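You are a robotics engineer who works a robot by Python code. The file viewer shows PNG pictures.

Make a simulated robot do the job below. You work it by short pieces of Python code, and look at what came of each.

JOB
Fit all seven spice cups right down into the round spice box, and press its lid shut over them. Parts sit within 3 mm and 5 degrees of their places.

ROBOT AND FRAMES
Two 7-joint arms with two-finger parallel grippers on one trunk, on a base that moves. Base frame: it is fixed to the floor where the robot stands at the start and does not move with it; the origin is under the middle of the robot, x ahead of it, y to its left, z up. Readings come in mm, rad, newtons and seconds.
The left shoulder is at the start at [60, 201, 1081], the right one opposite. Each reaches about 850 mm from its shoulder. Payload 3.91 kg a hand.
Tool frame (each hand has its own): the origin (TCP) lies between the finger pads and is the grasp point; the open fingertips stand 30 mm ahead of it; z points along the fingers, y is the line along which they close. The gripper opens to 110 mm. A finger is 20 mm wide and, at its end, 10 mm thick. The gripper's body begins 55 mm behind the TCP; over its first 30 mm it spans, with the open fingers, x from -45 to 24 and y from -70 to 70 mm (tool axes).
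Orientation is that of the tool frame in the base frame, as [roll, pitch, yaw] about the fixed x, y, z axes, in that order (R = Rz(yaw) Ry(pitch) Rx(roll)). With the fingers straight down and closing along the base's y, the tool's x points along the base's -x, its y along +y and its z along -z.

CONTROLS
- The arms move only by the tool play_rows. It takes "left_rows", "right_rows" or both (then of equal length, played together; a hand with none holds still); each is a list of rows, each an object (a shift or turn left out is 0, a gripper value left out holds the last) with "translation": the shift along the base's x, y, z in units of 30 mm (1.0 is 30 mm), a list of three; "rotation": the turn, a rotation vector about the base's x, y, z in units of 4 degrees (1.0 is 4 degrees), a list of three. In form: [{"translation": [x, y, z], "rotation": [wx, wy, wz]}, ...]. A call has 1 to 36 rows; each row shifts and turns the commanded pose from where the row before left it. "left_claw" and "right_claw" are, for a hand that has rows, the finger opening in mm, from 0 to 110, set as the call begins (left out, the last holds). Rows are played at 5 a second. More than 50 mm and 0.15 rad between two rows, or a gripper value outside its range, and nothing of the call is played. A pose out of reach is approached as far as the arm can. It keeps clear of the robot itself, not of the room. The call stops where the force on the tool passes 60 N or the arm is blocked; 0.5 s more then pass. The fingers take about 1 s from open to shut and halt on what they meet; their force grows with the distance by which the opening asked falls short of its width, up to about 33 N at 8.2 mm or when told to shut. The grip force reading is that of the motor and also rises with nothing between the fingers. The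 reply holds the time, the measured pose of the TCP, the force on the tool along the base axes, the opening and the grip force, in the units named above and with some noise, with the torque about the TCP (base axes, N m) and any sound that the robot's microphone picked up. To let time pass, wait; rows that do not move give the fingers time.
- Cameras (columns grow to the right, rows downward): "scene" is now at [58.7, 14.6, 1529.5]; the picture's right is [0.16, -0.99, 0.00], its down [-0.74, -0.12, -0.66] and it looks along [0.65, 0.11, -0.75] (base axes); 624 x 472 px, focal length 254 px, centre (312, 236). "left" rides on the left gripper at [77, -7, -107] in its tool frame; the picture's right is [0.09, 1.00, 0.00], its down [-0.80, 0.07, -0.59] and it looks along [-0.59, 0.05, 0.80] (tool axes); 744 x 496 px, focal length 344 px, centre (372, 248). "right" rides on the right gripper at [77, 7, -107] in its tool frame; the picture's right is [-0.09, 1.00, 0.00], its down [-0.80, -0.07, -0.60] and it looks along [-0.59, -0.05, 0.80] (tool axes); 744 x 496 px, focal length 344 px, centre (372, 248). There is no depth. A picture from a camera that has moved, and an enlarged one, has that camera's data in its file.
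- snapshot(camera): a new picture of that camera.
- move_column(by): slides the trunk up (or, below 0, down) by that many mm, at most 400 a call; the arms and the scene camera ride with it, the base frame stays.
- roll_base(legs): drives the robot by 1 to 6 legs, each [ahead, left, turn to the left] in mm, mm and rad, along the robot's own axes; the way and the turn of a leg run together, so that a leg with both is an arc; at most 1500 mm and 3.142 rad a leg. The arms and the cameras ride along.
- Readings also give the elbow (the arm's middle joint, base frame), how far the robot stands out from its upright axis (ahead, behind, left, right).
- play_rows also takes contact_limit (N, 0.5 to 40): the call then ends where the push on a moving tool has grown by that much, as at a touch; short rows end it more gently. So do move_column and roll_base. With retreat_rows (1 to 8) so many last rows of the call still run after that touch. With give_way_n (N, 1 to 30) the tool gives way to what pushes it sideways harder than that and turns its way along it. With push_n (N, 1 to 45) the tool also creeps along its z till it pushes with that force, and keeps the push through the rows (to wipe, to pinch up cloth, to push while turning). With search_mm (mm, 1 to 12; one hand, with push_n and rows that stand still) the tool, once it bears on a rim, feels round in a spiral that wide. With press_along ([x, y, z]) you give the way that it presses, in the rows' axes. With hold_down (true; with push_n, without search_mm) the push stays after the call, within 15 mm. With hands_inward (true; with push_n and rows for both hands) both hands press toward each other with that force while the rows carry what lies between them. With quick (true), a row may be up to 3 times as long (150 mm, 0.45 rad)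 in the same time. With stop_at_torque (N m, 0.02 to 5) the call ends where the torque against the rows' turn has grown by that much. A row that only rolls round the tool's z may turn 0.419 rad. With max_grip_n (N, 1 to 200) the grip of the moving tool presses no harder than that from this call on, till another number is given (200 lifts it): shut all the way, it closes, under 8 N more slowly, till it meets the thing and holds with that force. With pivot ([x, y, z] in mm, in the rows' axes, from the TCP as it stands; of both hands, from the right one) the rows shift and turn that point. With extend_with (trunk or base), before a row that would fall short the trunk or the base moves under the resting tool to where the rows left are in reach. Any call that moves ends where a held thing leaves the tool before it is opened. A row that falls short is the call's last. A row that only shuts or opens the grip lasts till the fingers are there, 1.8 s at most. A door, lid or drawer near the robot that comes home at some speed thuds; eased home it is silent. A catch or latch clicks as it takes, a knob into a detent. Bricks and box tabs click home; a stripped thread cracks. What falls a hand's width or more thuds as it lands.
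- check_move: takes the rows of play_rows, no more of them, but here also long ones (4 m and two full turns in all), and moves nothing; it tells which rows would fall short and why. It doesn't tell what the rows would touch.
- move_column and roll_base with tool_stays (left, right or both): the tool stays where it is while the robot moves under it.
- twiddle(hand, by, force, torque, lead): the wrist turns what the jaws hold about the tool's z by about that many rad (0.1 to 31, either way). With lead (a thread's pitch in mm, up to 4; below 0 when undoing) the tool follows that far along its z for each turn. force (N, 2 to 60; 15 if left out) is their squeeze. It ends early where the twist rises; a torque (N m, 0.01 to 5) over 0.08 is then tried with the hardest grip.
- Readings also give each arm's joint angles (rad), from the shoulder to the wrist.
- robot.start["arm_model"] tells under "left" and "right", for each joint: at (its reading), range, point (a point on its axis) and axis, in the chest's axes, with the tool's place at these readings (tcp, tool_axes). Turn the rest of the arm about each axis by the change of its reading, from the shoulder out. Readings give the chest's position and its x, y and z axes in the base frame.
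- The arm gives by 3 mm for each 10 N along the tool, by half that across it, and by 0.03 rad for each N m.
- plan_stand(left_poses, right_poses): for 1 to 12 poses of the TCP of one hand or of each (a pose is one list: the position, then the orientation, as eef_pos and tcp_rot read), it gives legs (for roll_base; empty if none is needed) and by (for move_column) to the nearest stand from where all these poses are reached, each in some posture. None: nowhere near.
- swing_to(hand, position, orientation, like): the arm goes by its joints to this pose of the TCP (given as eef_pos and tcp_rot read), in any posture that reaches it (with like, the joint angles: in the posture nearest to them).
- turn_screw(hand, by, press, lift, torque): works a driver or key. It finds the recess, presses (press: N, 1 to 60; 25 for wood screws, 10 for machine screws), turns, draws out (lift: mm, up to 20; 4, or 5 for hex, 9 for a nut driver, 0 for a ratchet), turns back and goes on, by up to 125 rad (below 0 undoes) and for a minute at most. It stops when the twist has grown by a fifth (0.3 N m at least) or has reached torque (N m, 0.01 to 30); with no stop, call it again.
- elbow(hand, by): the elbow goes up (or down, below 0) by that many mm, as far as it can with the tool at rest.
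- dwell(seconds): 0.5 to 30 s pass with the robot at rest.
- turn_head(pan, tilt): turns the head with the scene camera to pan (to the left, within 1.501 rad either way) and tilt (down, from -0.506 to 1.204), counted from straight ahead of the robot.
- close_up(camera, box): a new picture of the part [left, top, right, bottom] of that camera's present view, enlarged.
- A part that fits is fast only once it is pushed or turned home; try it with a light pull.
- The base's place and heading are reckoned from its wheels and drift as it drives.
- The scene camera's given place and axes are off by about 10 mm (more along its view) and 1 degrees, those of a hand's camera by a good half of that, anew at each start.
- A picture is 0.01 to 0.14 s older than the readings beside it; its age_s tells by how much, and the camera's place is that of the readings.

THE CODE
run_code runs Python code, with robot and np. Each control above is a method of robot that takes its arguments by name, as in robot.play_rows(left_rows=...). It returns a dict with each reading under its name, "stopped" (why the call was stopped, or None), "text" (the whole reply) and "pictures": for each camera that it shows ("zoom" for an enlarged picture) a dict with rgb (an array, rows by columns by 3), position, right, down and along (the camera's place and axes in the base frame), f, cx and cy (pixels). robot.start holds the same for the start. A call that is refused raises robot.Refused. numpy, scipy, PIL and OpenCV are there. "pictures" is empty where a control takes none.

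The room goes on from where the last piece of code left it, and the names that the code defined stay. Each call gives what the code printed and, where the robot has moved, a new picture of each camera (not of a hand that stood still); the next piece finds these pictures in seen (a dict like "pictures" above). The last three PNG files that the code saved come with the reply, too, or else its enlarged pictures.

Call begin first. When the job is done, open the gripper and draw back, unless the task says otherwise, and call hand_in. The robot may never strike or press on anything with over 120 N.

Request:
begin()

```text
The code runs in /workdir/runs/start0.
t: 0.0
left_eef_pos: [390.1, 216.6, 1189.9]
left_tcp_rot: [-3.141, -0.002, 3.142]
left_contact_force: [0.3, -0.8, -0.5]
left_torque: [0.04, 0.03, 0.0]
left_width: 110.1
left_gripper_force: 0.1
left_joint angles: [-0.269, 0.093, 0.01, 1.592, -0.337, 1.559, 0.302]
left_elbow: [91.8, 309.0, 1401.7]
right_eef_pos: [360.1, -113.0, 1123.9]
right_tcp_rot: [3.141, -0.002, -3.141]
right_contact_force: [0.3, 0.4, -0.4]
right_torque: [-0.02, -0.01, 0.0]
right_width: 110.0
right_gripper_force: 0.0
right_joint angles: [-0.382, 0.175, 0.148, 1.824, -0.335, 1.34, 0.641]
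right_elbow: [114.0, -295.8, 1402.1]
trunk travel left (down, up): [-525.0, 65.0]
robot x, y, heading: [-0.8, 1.7, 0.002]
stands out: [436.0, 287.0, 380.0, 367.0]
chest position: [2.0, -0.7, 1080.3]
chest axes: [[1.0, 0.0, -0.0013], [0.0, 1.0, -0.0002], [0.0013, 0.0002, 1.0]]
head pan, tilt: [0.164, 0.853]
at 0 s; pictures: scene, right, left
```

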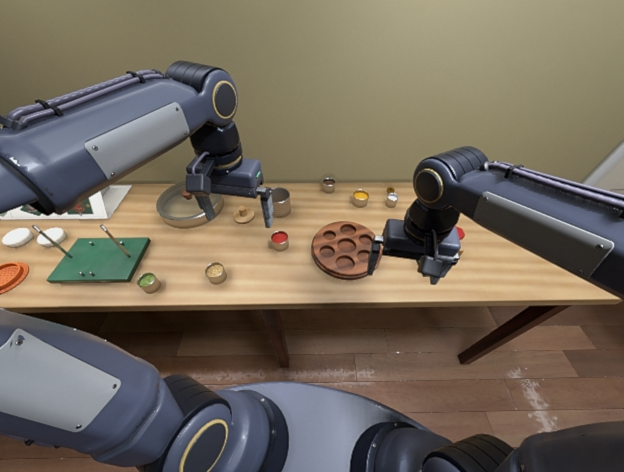

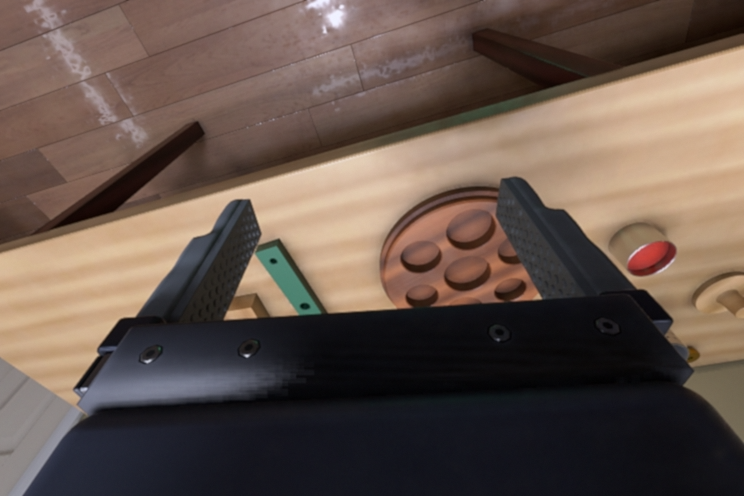

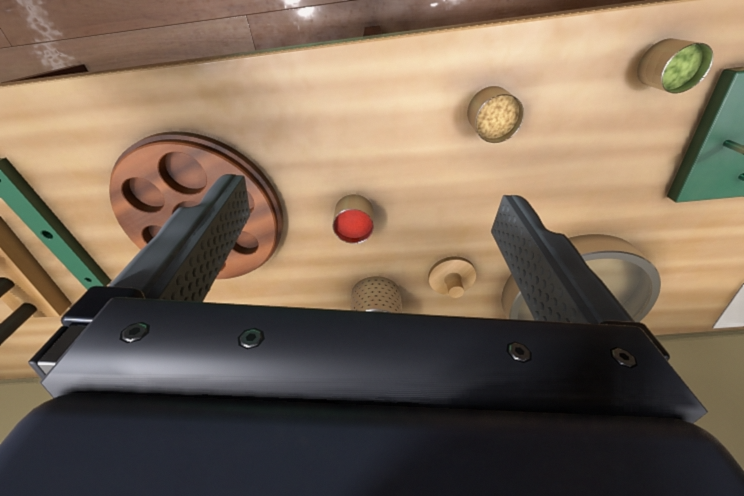

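```python
import json
print(robot.start.keys())
for k,v in robot.start['pictures'].items():
    print(k,{kk:vv for kk,vv in v.items() if kk!='rgb'})
print(robot.start['arm_model'])
r=robot.close_up(camera='scene',box=[130,160,310,300])
from PIL import Image
Image.fromarray(r['pictures']['zoom']['rgb']).save('a.png')
print({kk:vv for kk,vv in r['pictures']['zoom'].items() if kk!='rgb'}, r['pictures']['zoom']['rgb'].shape)
r=robot.close_up(camera='scene',box=[290,160,470,300])
Image.fromarray(r['pictures']['zoom']['rgb']).save('b.png')
```

```text
dict_keys(['stopped', 'text', 't', 'left_eef_pos', 'left_tcp_rot', 'left_contact_force', 'left_torque', 'left_width', 'left_gripper_force', 'left_joint angles', 'left_elbow', 'right_eef_pos', 'right_tcp_rot', 'right_contact_force', 'right_torque', 'right_width', 'right_gripper_force', 'right_joint angles', 'right_elbow', 'trunk travel left (down, up)', 'robot x, y, heading', 'stands out', 'chest position', 'chest axes', 'head pan, tilt', 'pictures', 'arm_model'])
scene {'position': array([  58.7,   14.6, 1529.5]), 'right': array([ 0.1631, -0.9866,  0.    ]), 'down': array([-0.744 , -0.123 , -0.6568]), 'along': array([ 0.648 ,  0.1071, -0.7541]), 'f': 254.5, 'cx': 312.0, 'cy': 236.0, 'age_s': 0.047}
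right {'position': array([ 283.7, -105.7, 1230.3]), 'right': array([ 8.830e-02,  9.961e-01, -1.000e-04]), 'down': array([ 0.8022, -0.071 ,  0.5929]), 'along': array([ 0.5905, -0.0525, -0.8053]), 'f': 344.3, 'cx': 372.0, 'cy': 248.0, 'age_s': 0.017}
left {'position': array([ 313.2,  209.9, 1296.7]), 'right': array([-0.0879,  0.9961,  0.0017]), 'down': array([0.8013, 0.0697, 0.5942]), 'along': array([ 0.5917,  0.0535, -0.8044]), 'f': 344.3, 'cx': 372.0, 'cy': 248.0, 'age_s': 0.034}
{'left': {'at': [-0.26878, 0.09233, 0.011, 1.59157, -0.33702, 1.55875, 0.30107], 'range': [[-2.25147, 2.25147], [-1.46608, 2.05949], [-2.56563, 2.56563], [0.03491, 2.6529], [-2.86234, 2.86234], [-2.00713, 2.00713], [-3.00197, 3.00197]], 'point': [[58.8, 146.0, -150.9], [58.6, 201.2, 0.3], [67.5, 233.5, 96.1], [88.3, 308.8, 319.4], [183.6, 279.2, 318.3], [386.2, 216.3, 316.1], [386.3, 216.3, 246.1]], 'axis': [[-0.0012, 0.3427, 0.9395], [0.2659, 0.9057, -0.3301], [-0.0877, -0.3183, -0.944], [0.2766, 0.9026, -0.33], [-0.955, 0.2965, 0.0107], [0.2966, 0.955, 0.0007], [-0.0014, -0.0003, 1.0]], 'slides': [False, False, False, False, False, False, False], 'tcp': [386.5, 216.3, 111.1], 'tool_axes': [[-1.0, 0.0, -0.0014], [0.0, 1.0, 0.0003], [0.0014, 0.0003, -1.0]]}, 'right': {'at': [-0.38293, 0.17506, 0.14748, 1.82422, -0.3351, 1.34024, 0.64001], 'range': [[-2.25147, 2.25147], [-1.46608, 2.05949], [-2.56563, 2.56563], [0.03491, 2.6529], [-2.86234, 2.86234], [-2.00713, 2.00713], [-3.00197, 3.00197]], 'point': [[58.8, -146.4, -150.9], [58.6, -201.6, 0.3], [74.9, -229.7, 96.3], [112.9, -295.1, 320.5], [190.9, -237.1, 297.8], [356.6, -113.7, 249.7], [356.7, -113.7, 179.7]], 'axis': [[0.0012, 0.3431, -0.9393], [-0.374, 0.8713, 0.3178], [0.1604, -0.2767, 0.9475], [-0.5043, 0.8022, 0.3196], [0.7812, 0.5815, -0.2271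], [-0.5972, 0.8021, -0.0007], [0.0015, 0.0003, -1.0]], 'slides': [False, False, False, False, False, False, False], 'tcp': [356.9, -113.6, 44.7], 'tool_axes': [[-1.0, 0.0, -0.0015], [0.0, 1.0, 0.0003], [0.0015, 0.0003, -1.0]]}}
{'position': array([  58.7,   14.6, 1529.5]), 'right': array([ 0.1631, -0.9866,  0.    ]), 'down': array([-0.744 , -0.123 , -0.6568]), 'along': array([ 0.648 ,  0.1071, -0.7541]), 'f': 858.1, 'cx': 622.2, 'cy': 256.2, 'age_s': 0.047} (472, 624, 3)
at 0 s; pictures: a.png, b.png
```

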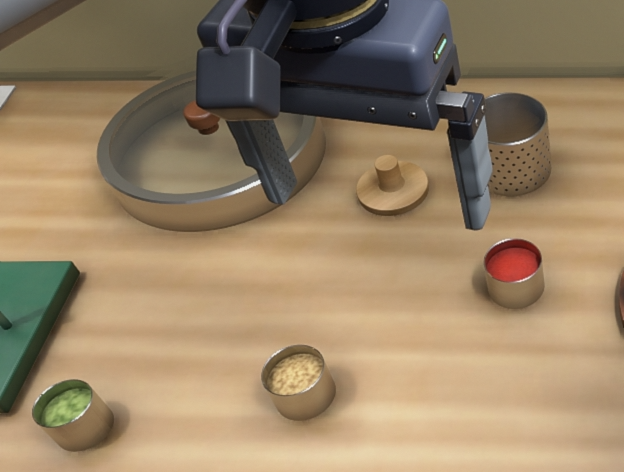

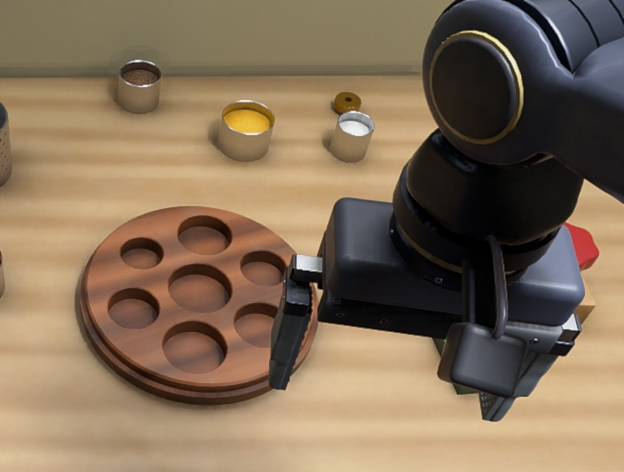

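```python
from scipy.spatial.transform import Rotation as Rot
from PIL import Image, ImageDraw
import cv2
def ray(p,u,v):
    d=np.array(p['along'])+np.array(p['right'])*(u-p['cx'])/p['f']+np.array(p['down'])*(v-p['cy'])/p['f']
    return np.array(p['position'],float),d/np.linalg.norm(d)
def hit(p,u,v,z):
    o,d=ray(p,u,v); return o+d*(z-o[2])/d[2]
def proj(p,X):
    X=np.asarray(X,float)-p['position']
    zz=X@p['along']
    return np.stack([p['cx']+p['f']*(X@p['right'])/zz,p['cy']+p['f']*(X@p['down'])/zz],-1)
def tri(obs):
    A=np.zeros((3,3));b=np.zeros(3)
    for p,u,v in obs:
        o,d=ray(p,u,v);M=np.eye(3)-np.outer(d,d);A+=M;b+=M@o
    X=np.linalg.solve(A,b)
    return X,[np.round(proj(p,X)-[u,v],1) for p,u,v in obs]
P=robot.start['pictures']
print(tri([(P['scene'],279,238),(P['left'],353,225),(P['right'],651,258)]))
print(tri([(P['scene'],215,270),(P['left'],499,117)]))
print(tri([(P['scene'],147,280),(P['left'],686,67)]))
print(tri([(P['scene'],346,245),(P['right'],466,272)]))
print(tri([(P['scene'],132,281),(P['left'],672,201)]))
```

```text
(array([568.1100994 , 206.93104418, 903.59910419]), [array([0. , 0.6]), array([-0.2,  1.2]), array([0.5, 0.2])])
(array([404.43073989, 348.58640782, 930.19109068]), [array([-0.7,  0.1]), array([-1.8,  0.5])])
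(array([342.62891416, 512.07752309, 933.51571178]), [array([0.3, 0.1]), array([0.8, 0.1])])
(array([588.02492775,  -9.11933424, 886.75626136]), [array([-0.2,  0.6]), array([-0.1,  1.6])])
(array([487.48809692, 735.57910541, 757.78339595]), [array([  5.8, -18.1]), array([  9.3, -40.7])])
at 0 s; pictures: none, as the robot has not moved
```

```python
S={}
def upd(r):
    for k,v in r.items():
        if k not in('pictures','text'): S[k]=v
    return r
upd(robot.start)
def pose(h):
    return np.array(S[h+'_eef_pos'],float),Rot.from_euler('xyz',S[h+'_tcp_rot'])
DOWN=Rot.from_euler('xyz',[np.pi,0,np.pi])
def down(yaw_deg=0,pitch_deg=0):
    return Rot.from_euler('z',yaw_deg,degrees=True)*Rot.from_euler('y',pitch_deg,degrees=True)*DOWN
def mkrows(dp,drv,n):
    return [{'translation':list(np.asarray(dp,float)/n/30),'rotation':list(np.asarray(drv,float)/n/np.radians(4))} for _ in range(n)]
def brief(h):
    p,R=pose(h)
    print(h,'pos',np.round(p,1),'rot_rel',np.round((R*DOWN.inv()).as_rotvec(degrees=True),1),'F',S[h+'_contact_force'],'T',S[h+'_torque'],'w',S[h+'_width'],'g',S[h+'_gripper_force'],'stop',S.get('stopped'),'t',S['t'])
def plan(h,pos=None,R=None,step=30,rstep=0.1,n=None):
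    p0,R0=pose(h)
    dp=np.zeros(3) if pos is None else np.array(pos,float)-p0
    rv=np.zeros(3) if R is None else (R*R0.inv()).as_rotvec()
    if n is None: n=int(max(1,np.ceil(np.linalg.norm(dp)/step),np.ceil(np.linalg.norm(rv)/rstep)))
    return dp,rv,n
def move(h,pos=None,R=None,step=30,rstep=0.1,claw=None,quiet=False,still=0,**kw):
    dp,rv,n=plan(h,pos,R,step,rstep)
    rows=mkrows(dp,rv,n)+[{}]*still
    r=None
    for i in range(0,len(rows),36):
        a={h+'_rows':rows[i:i+36]}
        if claw is not None: a[h+'_claw']=claw
        r=upd(robot.play_rows(**a,**kw))
        if r['stopped']: break
    if not quiet: brief(h)
    return r
r=move('right',[330,-330,1190])
print(r['text'])
r=move('left',[300,450,1220])
```

```text
right pos [ 326.9 -330.  1191.6] rot_rel [0.  0.1 0. ] F [-0.1, 0.2, -0.1] T [-0.03, -0.04, 0.03] w 110.0 g 0.2 stop None t 2.9
t: 2.9
left_eef_pos: [390.3, 216.2, 1190.3]
left_tcp_rot: [-3.141, -0.002, 3.142]
left_contact_force: [-0.8, -0.3, 0.6]
left_torque: [0.01, -0.02, 0.04]
left_width: 110.1
left_gripper_force: 0.2
left_joint angles: [-0.269, 0.094, 0.01, 1.588, -0.337, 1.56, 0.3]
left_elbow: [91.6, 310.0, 1402.3]
right_eef_pos: [326.9, -330.0, 1191.6]
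right_tcp_rot: [3.141, -0.002, -3.141]
right_contact_force: [-0.1, 0.2, -0.1]
right_torque: [-0.03, -0.04, 0.03]
right_width: 110.0
right_gripper_force: 0.2
right_joint angles: [-0.101, -0.134, -0.127, 1.686, -0.367, 1.581, -0.03]
right_elbow: [14.0, -322.6, 1394.3]
right joints allow a turn about the tool's z of: [2.967, -2.967]
trunk travel left (down, up): [-525.0, 65.0]
robot x, y, heading: [-0.8, 1.7, 0.002]
stands out: [437.0, 287.0, 379.0, 400.0]
chest position: [1.7, -1.1, 1080.3]
chest axes: [[1.0, 0.0, -0.001], [0.0, 1.0, 0.0002], [0.001, -0.0002, 1.0]]
head pan, tilt: [0.164, 0.853]
left pos [ 298.4  450.7 1220.1] rot_rel [-0.   0.1  0. ] F [0.2, 1.5, 0.0] T [0.02, 0.02, -0.02] w 110.1 g 0.0 stop None t 5.8
at 6 s; pictures: scene, right, left
```

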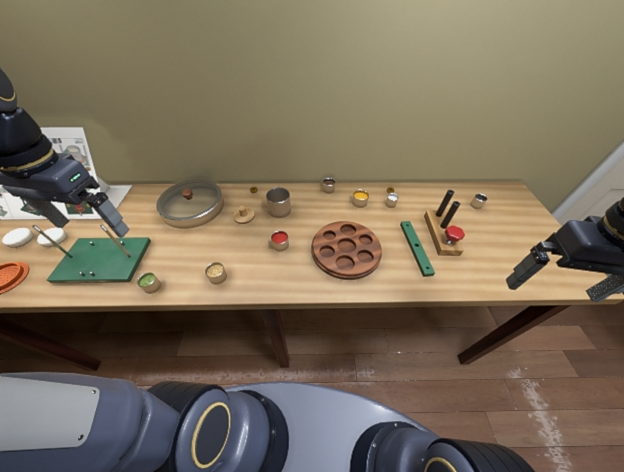

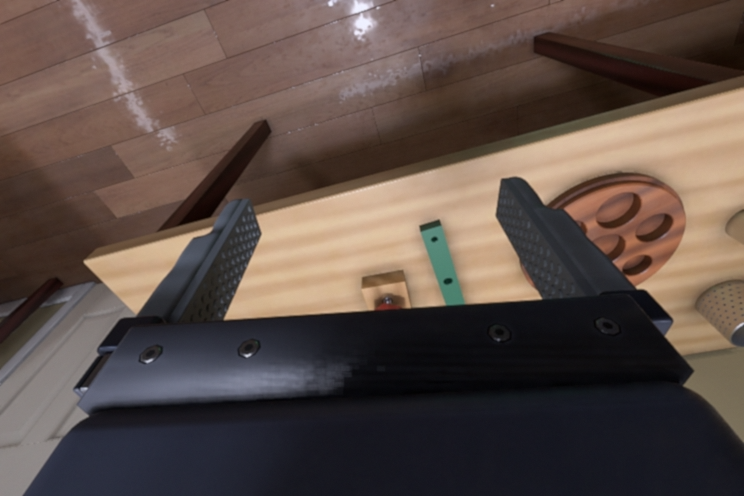

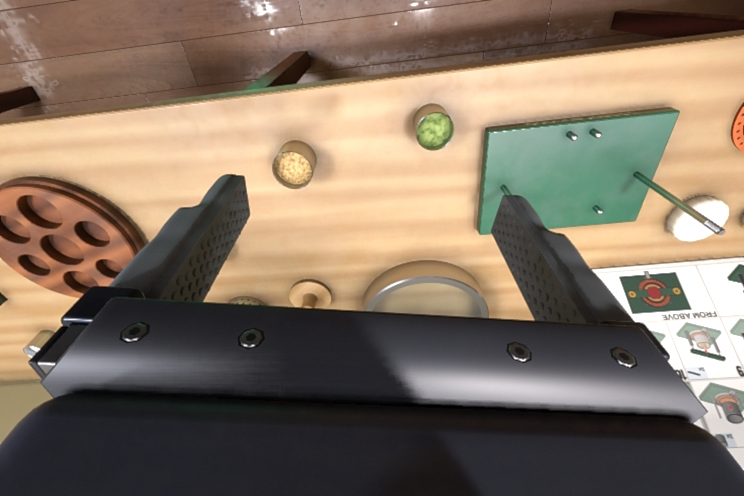

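```python
def zoom(cam,box,name):
    r=robot.close_up(camera=cam,box=box); p=r['pictures']['zoom']
    Image.fromarray(p['rgb']).save(name); return p
Z1=zoom('scene',[380,170,520,285],'a.png')
Z2=zoom('scene',[140,165,300,290],'b.png')
Z3=zoom('scene',[295,170,415,290],'c.png')
P1=dict(seen)
```

```text
at 6 s; pictures: a.png, b.png, c.png
```

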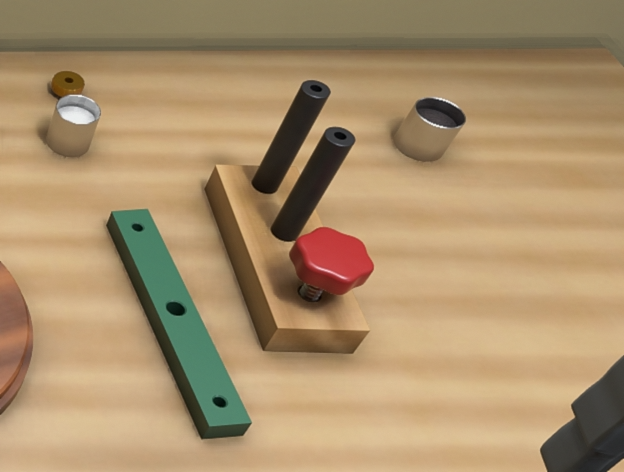

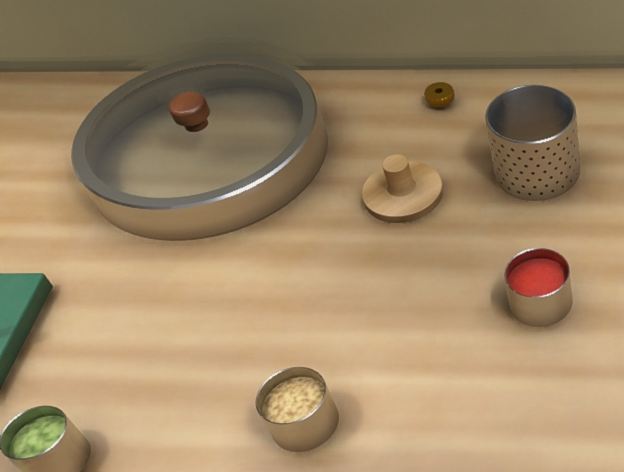

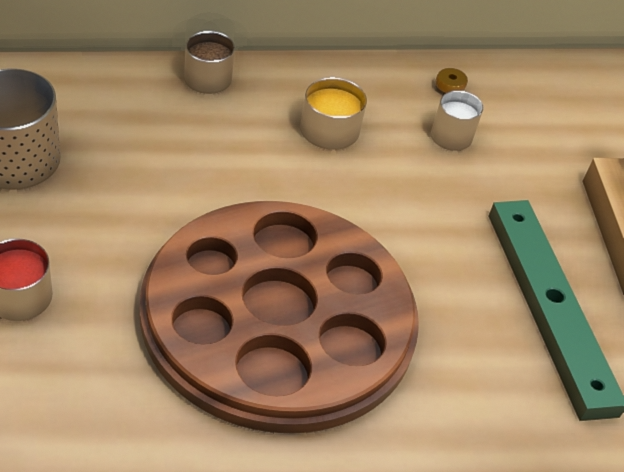

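```python
sc=P1['scene']
print(tri([(Z2,293,396),(P1['left'],294,168),(P['left'],499,117)]))
print(tri([(Z2,34,436),(P1['left'],434,131),(P['left'],686,67)]))
print('board corner',tri([(Z2,51,289),(P1['left'],480,234),(P['left'],672,201)]))
print('bar', tri([(Z1,219,402),(P1['right'],434,239),(P['right'],273,261)]))
print('bar', tri([(Z1,175,308),(P1['right'],448,281),(P['right'],305,306)]))
for n,(p,u,v,z) in dict(brown=(Z3,210,45,905),yellow=(Z3,336,97,905),white=(Z3,461,104,905),black=(Z1,438,112,905),red=(Z2,537,272,905),beige=(Z2,291,395,905),green=(Z2,34,435,905),box=(Z3,280,295,895),knob=(Z2,189,104,950),perf=(Z2,531,113,940),post1=(Z1,316,89,990),post2=(Z1,339,135,990),redk=(Z1,332,255,950),
   e1=(sc,0,308,870),e2=(sc,600,300,870),b1=(sc,130,184,870),b2=(sc,520,179,870)).items():
    print(n,np.round(hit(p,u,v,z)))
```

```text
(array([411.60685246, 358.61315112, 910.12899218]), [array([-3. ,  5.4]), array([-1.2,  1.1]), array([-0.3,  2.8])])
(array([346.08213116, 528.0400334 , 915.85964218]), [array([-1.6,  3.7]), array([-1.3,  0.3]), array([0.7, 2.5])])
board corner (array([507.69640749, 639.34469606, 877.43897732]), [array([-5.5, -1.5]), array([-0.8, -1.5]), array([-3. ,  1.1])])
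bar (array([ 545.40599059, -258.06792119,  884.65230225]), [array([-2.4, -3. ]), array([-0.1, -0.7]), array([-1.5, -0.6])])
bar (array([ 629.45979226, -234.11600372,  885.96497226]), [array([-2.8, -1.3]), array([ 0.1, -0.4]), array([-1.7,  0.1])])
brown [892.  83. 905.]
yellow [831. -46. 905.]
white [ 840. -165.  905.]
black [ 889. -490.  905.]
red [574. 206. 905.]
beige [420. 363. 905.]
green [355. 538. 905.]
box [584. -12. 895.]
knob [686. 567. 950.]
perf [737. 250. 940.]
post1 [ 789. -331.  990.]
post2 [ 734. -338.  990.]
redk [ 643. -332.  950.]
e1 [225. 914. 870.]
e2 [ 521. -732.  870.]
b1 [786. 907. 870.]
b2 [1089. -716.  870.]
at 6 s; pictures: none, as the robot has not moved
```

```python
print('leg foot',hit(sc,285,366,0),hit(sc,463,362,0),hit(sc,97,368,0))
def pl(p,R): return list(p)+list(R.as_euler('xyz'))
for nm,h,p in [('brown','left',[892,83,915]),('brown','right',[892,83,915]),('yellow','right',[831,-46,915]),('black','right',[889,-490,915]),('knob','left',[686,567,950])]:
    try:
        r=robot.plan_stand(**{h+'_poses':[pl(p,down(10)),pl([584,-12,915],down(10))]})
        print(nm,h,r['text'])
    except Exception as e: print(nm,e)
r=upd(robot.turn_head(pan=0.0,tilt=1.2))
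```

```text
leg foot [410.56347219 223.84700894   0.        ] [ 5.92229594e+02 -7.49525214e+02 -2.27373675e-13] [ 232.36616559 1239.81718606    0.        ]
brown left legs: [[375.0, -150.0, 0.0]]
by: -200.0
brown right legs: [[375.0, -150.0, 0.0], [0.0, 0.0, 1.047]]
by: -200.0
yellow right legs: [[375.0, -150.0, 0.0], [0.0, 0.0, 0.262]]
by: -200.0
black right legs: [[375.0, -225.0, 0.0]]
by: -200.0
knob left legs: [[75.0, 150.0, 0.0], [0.0, 0.0, -0.262]]
by: 0.0
at 7 s; pictures: scene
```

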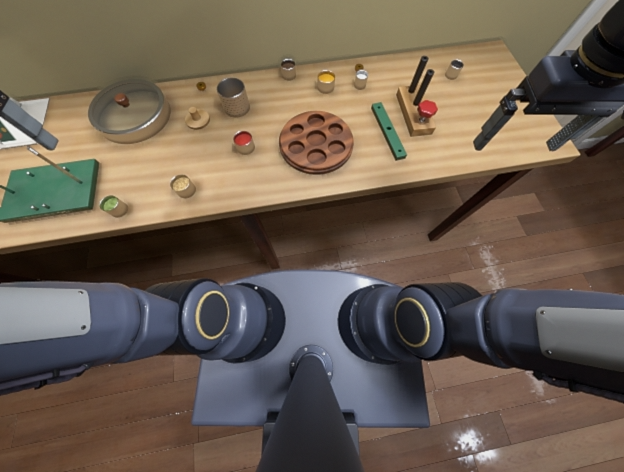

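```python
print(S['stands out'], S['chest position'])
p=seen['scene']; print(p['position'])
print('plate front',hit(p,312,270,930),hit(p,312,270,900), 'rear corner',hit(p,192,425,930))
move('right',[150,-480,1150]); move('left',[150,520,1150])
print(S['stands out'], S['chest position'])
```

```text
[373.0, 287.0, 521.0, 399.0] [0.5, -0.1, 1081.2]
[3.2600e+01 2.0000e-01 1.5035e+03]
plate front [ 1.72138470e+02 -1.50786881e-01  9.30000000e+02] [ 1.79437779e+02 -1.69136674e-01  9.00000000e+02] rear corner [-124.05247138  225.41797186  930.        ]
right pos [ 152.3 -482.9 1149.8] rot_rel [0.  0.1 0. ] F [0.7, 0.3, -0.8] T [0.01, 0.06, -0.01] w 110.0 g 0.1 stop None t 9.6
left pos [ 151.9  519.1 1149.1] rot_rel [-0. -0.  0.] F [0.0, 0.3, 0.1] T [-0.01, -0.01, 0.01] w 110.1 g 0.1 stop None t 12.0
[287.0, 287.0, 589.0, 552.0] [0.2, -0.5, 1080.6]
at 12 s; pictures: scene, right, left
```

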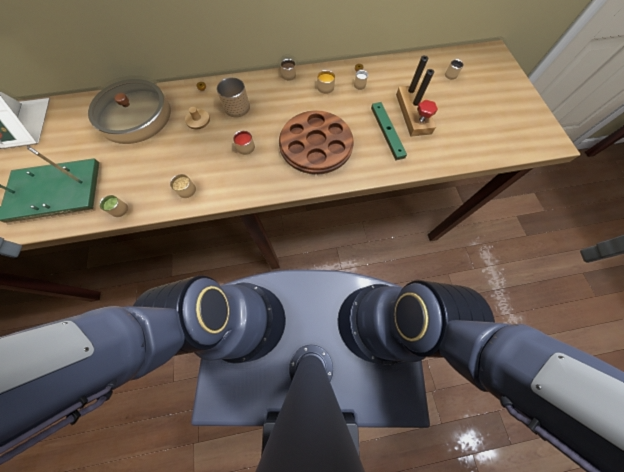

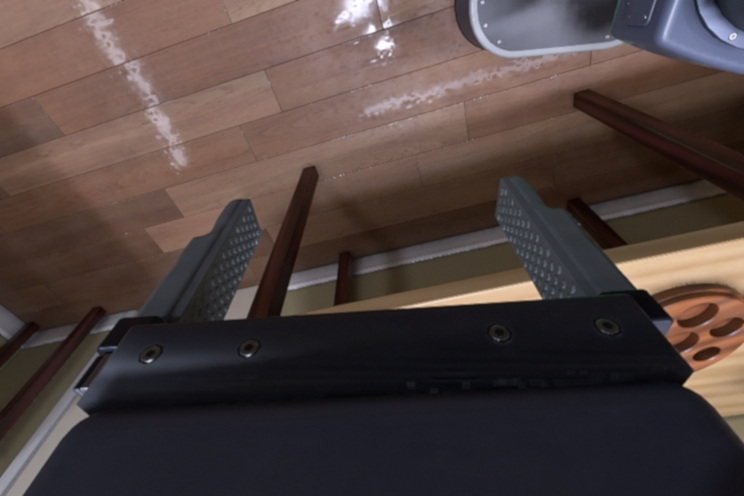

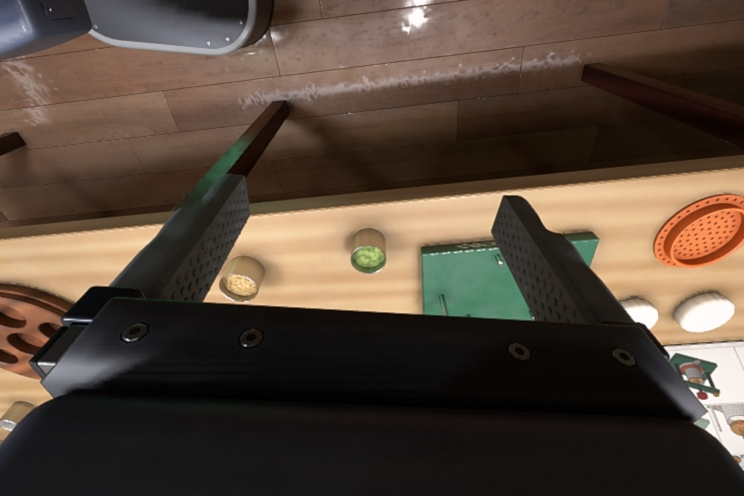

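```python
R=down(90,-35)
dp,rv,n=plan('right',[270,-400,1050],R)
print(robot.check_move(right_rows=mkrows(dp,rv,n))['text'])
```

```text
every row is in reach
at 12 s; pictures: scene
```

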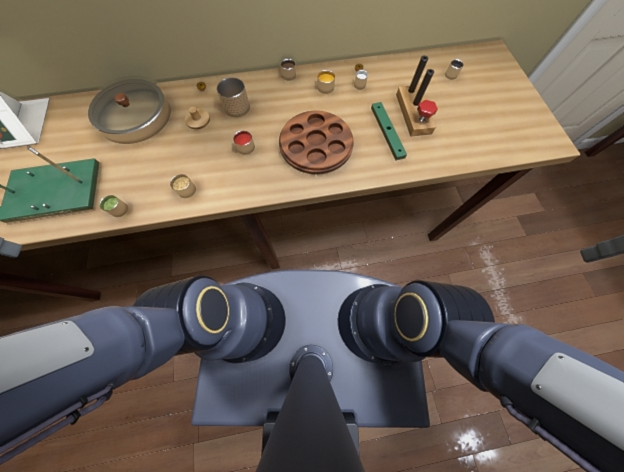

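```python
move('right',[270,-400,1050],R)
```

```text
right pos [ 268.  -396.5 1048.7] rot_rel [ 27.4 -27.   86.7] F [-0.1, 0.0, -0.3] T [0.0, 0.03, -0.02] w 110.0 g 0.0 stop None t 16.0
at 16 s; pictures: scene, right
```

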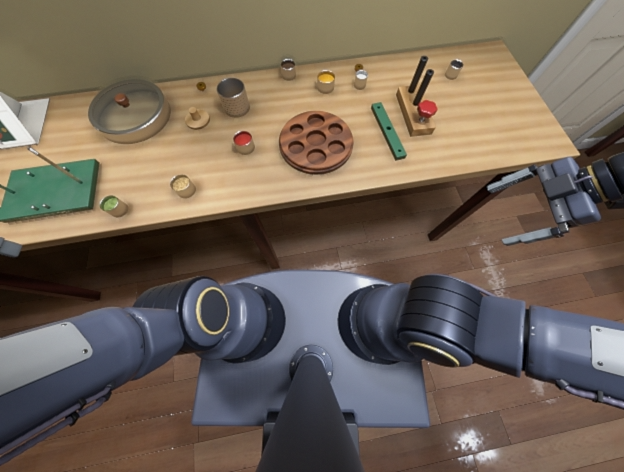

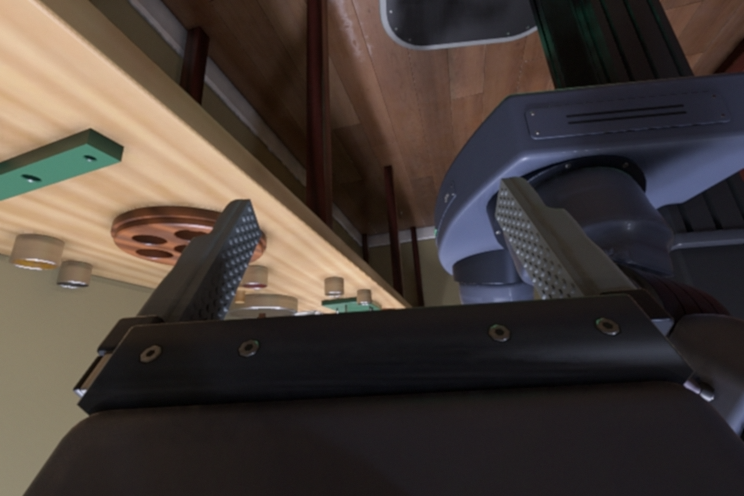

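```python
p=seen['right']
def hity(p,u,v,y):
    o,d=ray(p,u,v); return o+d*(y-o[1])/d[1]
print('chest front',hity(p,435,205,0),hity(p,440,255,0),hity(p,436,200,-50))
print('side low edge',hity(p,510,96,-225),hity(p,700,78,-225),hity(p,530,150,-200))
print('base corner',hit(p,381,10,200),hit(p,410,48,200),hit(p,381,10,250),hit(p,410,48,250))
print('table edge',hit(p,153,28,870),hit(p,400,300,870))
th=0.178
U=np.array([np.cos(th),np.sin(th)]);W=np.array([-np.sin(th),np.cos(th)])
for X in [hit(p,153,28,870),hit(p,300,200,870),hit(seen['scene'],275,268,0),hit(seen['scene'],433,240,0),hit(seen['scene'],580,157,870),hit(seen['scene'],0,247,870)]: print(X[:2]@U,X[:2]@W)
```

```text
chest front [183.84896591   0.         847.4205721 ] [185.69441206   0.         934.04846979] [189.02502991 -50.         862.73315287]
side low edge [ 127.59131946 -225.          835.92846186] [ -60.63627816 -225.          836.10268181] [ 108.34818348 -200.          886.2941764 ]
base corner [240.26676224 143.93493339 200.        ] [159.30938679 270.32595341 200.        ] [241.54104686 106.56189901 250.        ] [165.12164089 225.86822059 250.        ]
table edge [ 410.72069704 -361.81068453  870.        ] [240.71070633 747.83579829 870.        ]
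340.16846819926303 -428.81683230089783
358.89937236369343 -165.73047533879716
444.02695074862925 146.6235378293939
445.2488498573248 -856.1733031662554
382.27926167659524 -898.0076163877796
390.6253884178727 762.5944765340755
at 16 s; pictures: none, as the robot has not moved
```

```python
move('right',[280,-380,1180],down(0)); move('left',[280,380,1180],down(0))
r=upd(robot.roll_base(legs=[[38,-212,0],[0,0,0.176]])); print(r['text'])
r=upd(robot.turn_head(pan=0.0,tilt=1.1))
```

```text
right pos [ 280.3 -380.  1178.9] rot_rel [-0.1 -0.1  0.4] F [0.4, 0.4, -0.1] T [-0.02, 0.01, -0.02] w 110.0 g 0.0 stop None t 19.9
left pos [ 278.5  381.8 1179.1] rot_rel [-0.   0.1  0. ] F [-0.7, 0.3, 0.4] T [-0.01, -0.01, 0.04] w 110.1 g 0.0 stop None t 22.5
t: 25.0
left_eef_pos: [246.2, 211.8, 1179.3]
left_tcp_rot: [3.141, 0.0, -2.965]
left_contact_force: [0.0, -0.2, 0.3]
left_torque: [-0.01, 0.02, -0.02]
left_width: 110.1
left_gripper_force: 0.0
left_joint angles: [0.059, -0.258, -0.171, 1.761, -0.384, 1.553, -0.236]
left_elbow: [-36.3, 88.2, 1387.5]
right_eef_pos: [381.1, -538.7, 1179.7]
right_tcp_rot: [-3.141, 0.001, -2.957]
right_contact_force: [-1.0, -0.2, 0.2]
right_torque: [0.04, -0.03, 0.0]
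right_width: 110.0
right_gripper_force: 0.0
right_joint angles: [-0.274, -0.278, -0.405, 1.759, -0.457, 1.59, -0.147]
right_elbow: [70.0, -548.9, 1379.5]
trunk travel left (down, up): [-525.0, 65.0]
robot x, y, heading: [41.6, -212.4, 0.175]
stands out: [325.0, 287.0, 451.0, 451.0]
chest position: [39.9, -212.6, 1079.8]
chest axes: [[0.9846, 0.175, -0.0005], [-0.175, 0.9846, 0.0002], [0.0005, -0.0001, 1.0]]
head pan, tilt: [-0.002, 1.199]
at 26 s; pictures: scene, right, left
```

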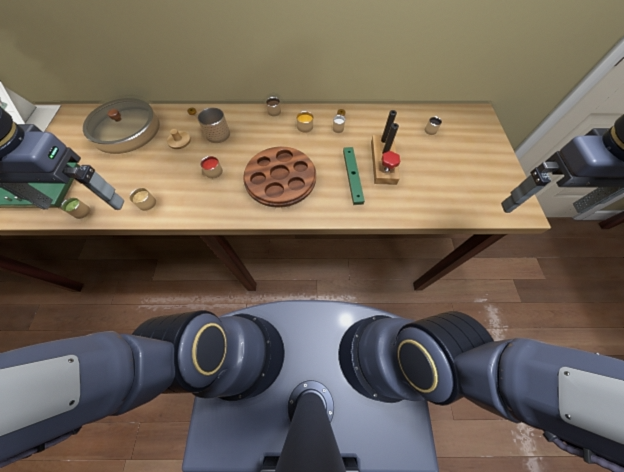

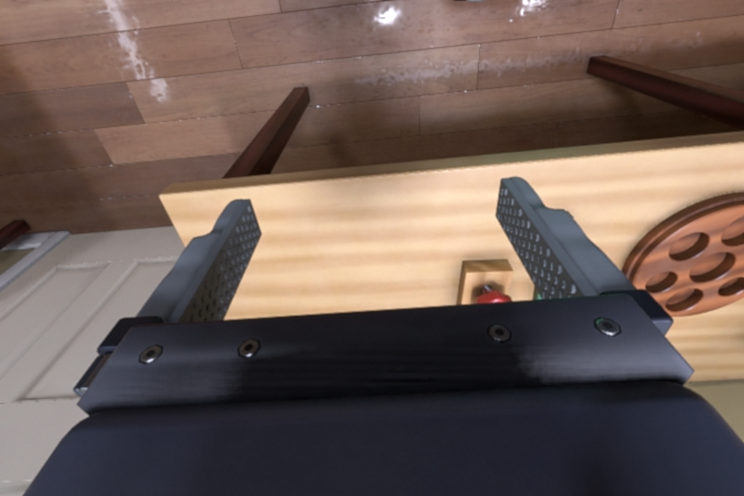

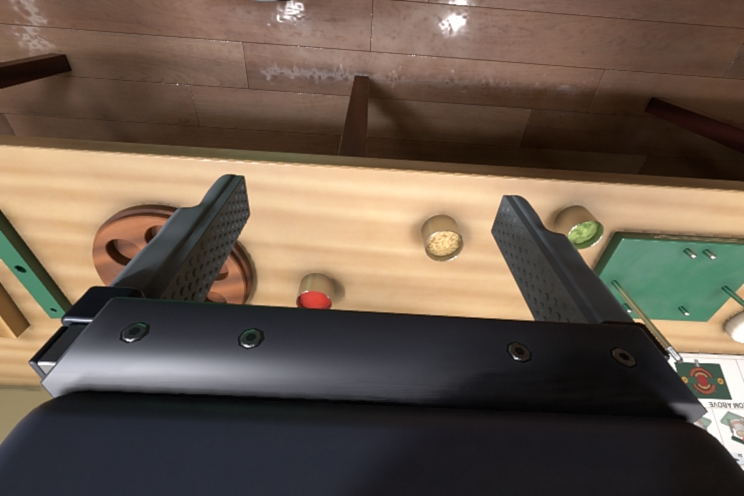

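```python
def inrob(X):
    x,y,h=S['robot x, y, heading']; d=np.array(X[:2])-[x,y]
    return np.round([d[0]*np.cos(h)+d[1]*np.sin(h),-d[0]*np.sin(h)+d[1]*np.cos(h)])
p=seen['scene']
print('edge',inrob(hit(p,312,230,870)),inrob(hit(seen['left'],372,165,870)),inrob(hit(seen['right'],372,170,870)))
print('leg',inrob(hit(p,247,290,0)),inrob(hit(p,256,289,0)),inrob(hit(seen['left'],355,76,0)),inrob(hit(seen['left'],369,76,0)))
r=upd(robot.roll_base(legs=[[140,0,0]],contact_limit=10)); print(r['text'])
```

```text
edge [382.   1.] [371. 391.] [ 384. -389.]
leg [440. 392.] [447. 338.] [424. 337.] [420. 385.]
t: 29.4
left_eef_pos: [385.2, 237.2, 1178.9]
left_tcp_rot: [3.141, 0.0, -2.963]
left_contact_force: [0.1, 0.0, 0.5]
left_torque: [0.01, 0.03, -0.01]
left_width: 110.1
left_gripper_force: 0.0
left_joint angles: [0.059, -0.257, -0.171, 1.761, -0.384, 1.555, -0.236]
left_elbow: [96.3, 111.1, 1390.2]
right_eef_pos: [522.0, -511.9, 1179.7]
right_tcp_rot: [-3.141, 0.001, -2.955]
right_contact_force: [0.2, 0.0, -0.3]
right_torque: [-0.02, 0.03, -0.02]
right_width: 110.0
right_gripper_force: 0.1
right_joint angles: [-0.274, -0.279, -0.405, 1.759, -0.457, 1.59, -0.147]
right_elbow: [210.2, -523.2, 1377.7]
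trunk travel left (down, up): [-525.0, 65.0]
robot x, y, heading: [181.1, -186.4, 0.178]
stands out: [326.0, 287.0, 451.0, 450.0]
chest position: [180.4, -187.6, 1080.5]
chest axes: [[0.9843, 0.1766, -0.0009], [-0.1766, 0.9843, 0.0001], [0.0009, 0.0001, 1.0]]
head pan, tilt: [0.0, 1.1]
at 29 s; pictures: scene, right, left
```

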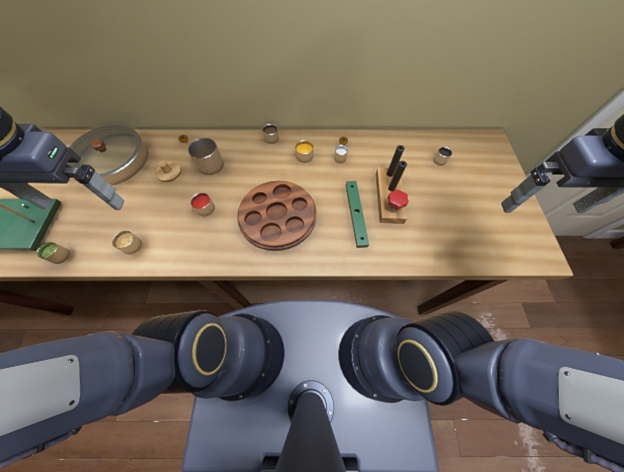

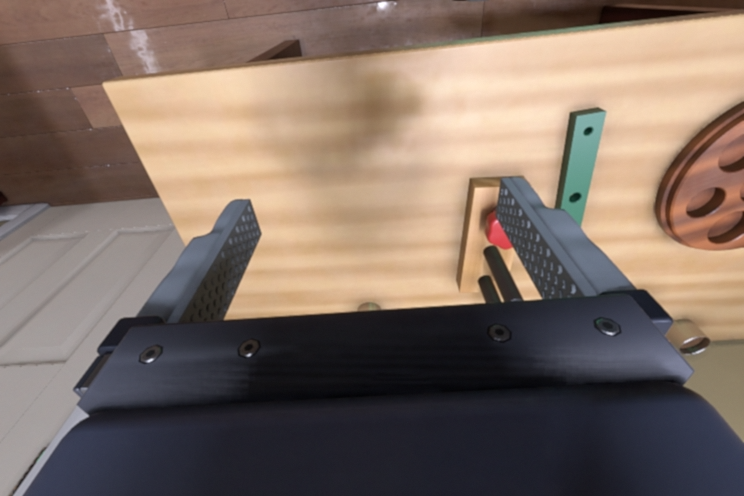

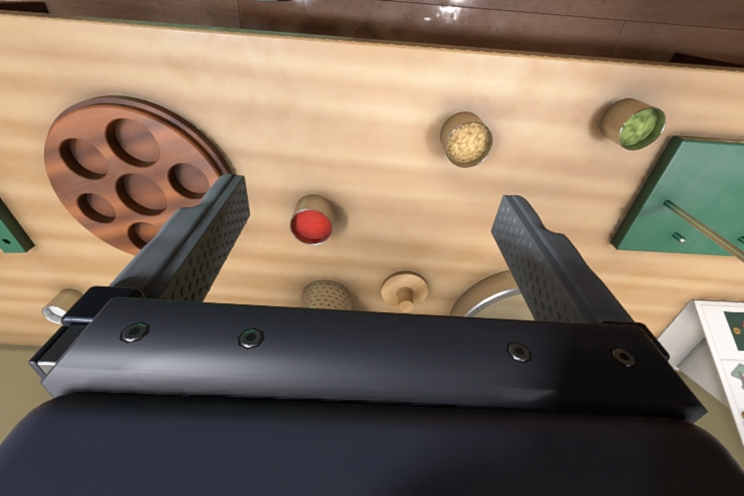

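```python
import pickle
# nominal camera in the tool frame, from readings
def cam_in_tool(p,pos,R):
    Rc=np.stack([p['right'],p['down'],p['along']],1)
    return R.inv().apply(p['position']-pos), R.as_matrix().T@Rc
CN={}
for h in('left','right'):
    pos,R_=pose(h); t,Rc=cam_in_tool(seen[h],pos,R_); CN[h]=(t,Rot.from_matrix(Rc)); print(h,t,np.round(Rc,4))
def lookpose(h,X,R,dist,uv=(372,150)):
    t,Rc=CN[h]
    d=np.array([(uv[0]-372)/344.3,(uv[1]-248)/344.3,1]);d/=np.linalg.norm(d)
    return np.array(X,float)-R.apply(t+Rc.apply(d)*dist)
VIEWS=[]
def snap(h,tag):
    robot.dwell(seconds=0.5)
    r=upd(robot.snapshot(camera=h)); p=r['pictures'][h]
    v=dict(h=h,tag=tag,p=p,pos=pose(h)[0],R=pose(h)[1],w=S[h+'_width'])
    VIEWS.append(v); return v
def chk(h,pos,R):
    dp,rv,n=plan(h,pos,R,step=100,rstep=0.3)
    return robot.check_move(**{h+'_rows':mkrows(dp,rv,n)})['text']
BOX=np.array([584,-12,890.])
for yaw in (10,-35,-80,55,100):
    pos=lookpose('left',BOX,down(yaw),270); print(yaw,np.round(pos),chk('left',pos,down(yaw)))
move('left',lookpose('left',BOX,down(10),270),down(10))
r=robot.snapshot(camera='left'); print(r.keys(), r['text'])
v=snap('left','box')
```

```text
left [  77.70034081   -5.92865533 -107.30353248] [[ 8.720e-02 -8.021e-01 -5.908e-01]
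 [ 9.961e-01  7.050e-02  5.120e-02]
 [ 6.000e-04 -5.930e-01  8.051e-01]]
right [  76.90141801    6.02898167 -105.28054563] [[-0.0899 -0.8011 -0.5918]
 [ 0.9959 -0.0715 -0.0546]
 [ 0.0014 -0.5943  0.8043]]
10 [ 568.  -17. 1036.] every row is in reach
-35 [ 569.   -4. 1036.] every row is in reach
-80 [ 579.    4. 1036.] every row is in reach
55 [ 576.  -27. 1036.] every row is in reach
100 [ 589.  -28. 1036.] every row is in reach
left pos [ 566.   -18.5 1036.8] rot_rel [ 0.1  0.  10.2] F [-0.4, -0.2, 1.3] T [-0.01, 0.0, 0.01] w 110.1 g 0.2 stop None t 32.4
dict_keys(['stopped', 'text', 'taken', 'pictures']) taken
at 33 s; pictures: scene, left
```

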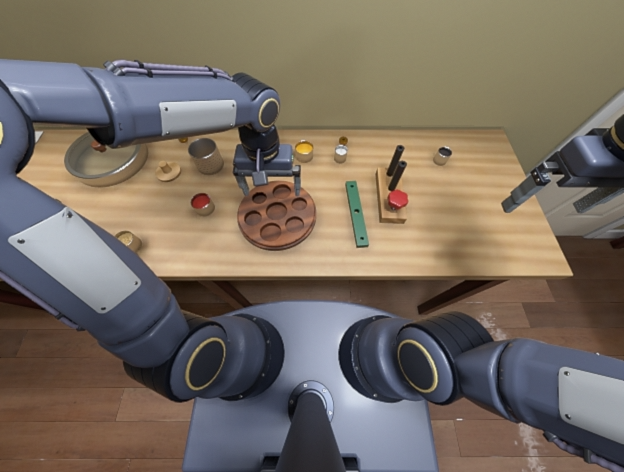

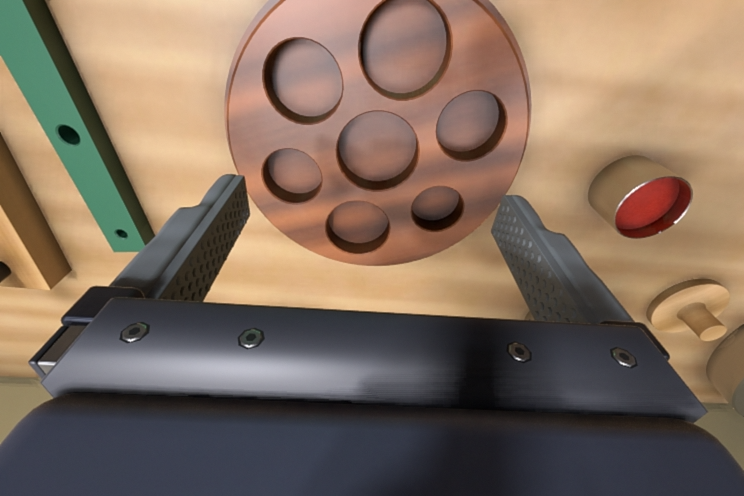

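```python
for i in range(5):
    r=upd(robot.dwell(seconds=0.5)); p=robot.snapshot(camera='left')['pictures']['left']
    print(S['left_eef_pos'],S['left_tcp_rot'],p['position'],p['along'],p['right'],S['left_joint angles'])
for yaw,dist,uv in ((-35,290,(372,170)),(-80,290,(372,170)),(-20,220,(372,200)),(55,290,(372,170)),(100,290,(372,170)),(40,230,(372,200)),(10,400,(250,100)),(10,400,(520,100))):
    move('left',lookpose('left',BOX,down(yaw),dist,uv),down(yaw),rstep=0.13); snap('left','box')
ims=[v['p']['rgb'][:330] for v in VIEWS]
Image.fromarray(np.vstack([np.hstack(ims[1:3]),np.hstack(ims[3:5]),np.hstack(ims[5:7]),np.hstack(ims[7:9])])).save('a.png')
```

```text
[566.1, -18.4, 1036.8] [3.141, 0.0, -2.963] [ 491.1  -38.8 1144. ] [ 0.5707  0.1578 -0.8059] [-0.2632  0.9647  0.0026] [-0.278, 0.424, 0.168, 1.82, -0.435, 1.1, 0.674]
[566.1, -18.4, 1036.8] [3.141, 0.0, -2.963] [ 491.1  -38.8 1144. ] [ 0.5707  0.1579 -0.8059] [-0.2632  0.9647  0.0026] [-0.278, 0.424, 0.168, 1.82, -0.435, 1.1, 0.674]
[566.1, -18.4, 1036.8] [3.141, 0.0, -2.963] [ 491.1  -38.8 1144. ] [ 0.5707  0.1579 -0.8059] [-0.2632  0.9647  0.0026] [-0.278, 0.424, 0.168, 1.82, -0.435, 1.1, 0.674]
[566.1, -18.4, 1036.8] [3.141, 0.0, -2.963] [ 491.1  -38.8 1144. ] [ 0.5707  0.1579 -0.8059] [-0.2632  0.9647  0.0026] [-0.278, 0.424, 0.168, 1.82, -0.435, 1.1, 0.674]
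[566.1, -18.4, 1036.8] [3.141, 0.0, -2.963] [ 491.1  -38.8 1144. ] [ 0.5707  0.1579 -0.8059] [-0.2632  0.9647  0.0026] [-0.278, 0.424, 0.168, 1.82, -0.435, 1.1, 0.674]
left pos [ 553.2    8.  1047.9] rot_rel [  0.1   0.5 -35.3] F [0.5, -0.1, 0.0] T [0.03, -0.01, 0.01] w 110.1 g 0.0 stop None t 37.3
left pos [ 572.7   23.9 1048.5] rot_rel [ -0.5  -0.5 -80.1] F [0.3, 0.0, 0.2] T [-0.01, 0.01, -0.01] w 110.1 g 0.1 stop None t 39.3
left pos [557.7  -5.5 977.4] rot_rel [  0.1   0.3 -20. ] F [0.2, 0.7, -0.4] T [0.01, -0.03, -0.02] w 110.1 g 0.0 stop None t 42.1
left pos [ 567.5  -46.1 1051.3] rot_rel [ 0.1 -0.2 55.3] F [-0.2, -0.6, 0.3] T [0.01, -0.03, -0.01] w 110.1 g 0.1 stop None t 45.1
left pos [ 592.3  -48.  1043.8] rot_rel [-0.1 -0.1 99.8] F [0.3, -0.5, 0.5] T [0.01, 0.04, 0.01] w 110.1 g 0.1 stop None t 47.3
left pos [564.5 -33.6 985.5] rot_rel [ 0.1  0.3 40. ] F [-0.3, 0.2, 0.1] T [0.02, -0.03, 0.01] w 110.1 g 0.0 stop None t 49.9
left pos [ 541.6  105.3 1152.8] rot_rel [-0.3 -0.3 10.1] F [-0.2, 0.2, -0.5] T [-0.02, -0.03, -0.01] w 110.1 g 0.1 stop None t 52.6
left pos [ 616.6 -157.1 1146.3] rot_rel [0.2 0.3 9.9] F [-0.9, -0.5, -0.4] T [-0.01, -0.05, -0.01] w 110.1 g 0.1 stop None t 55.6
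at 56 s; pictures: scene, left, a.png
```

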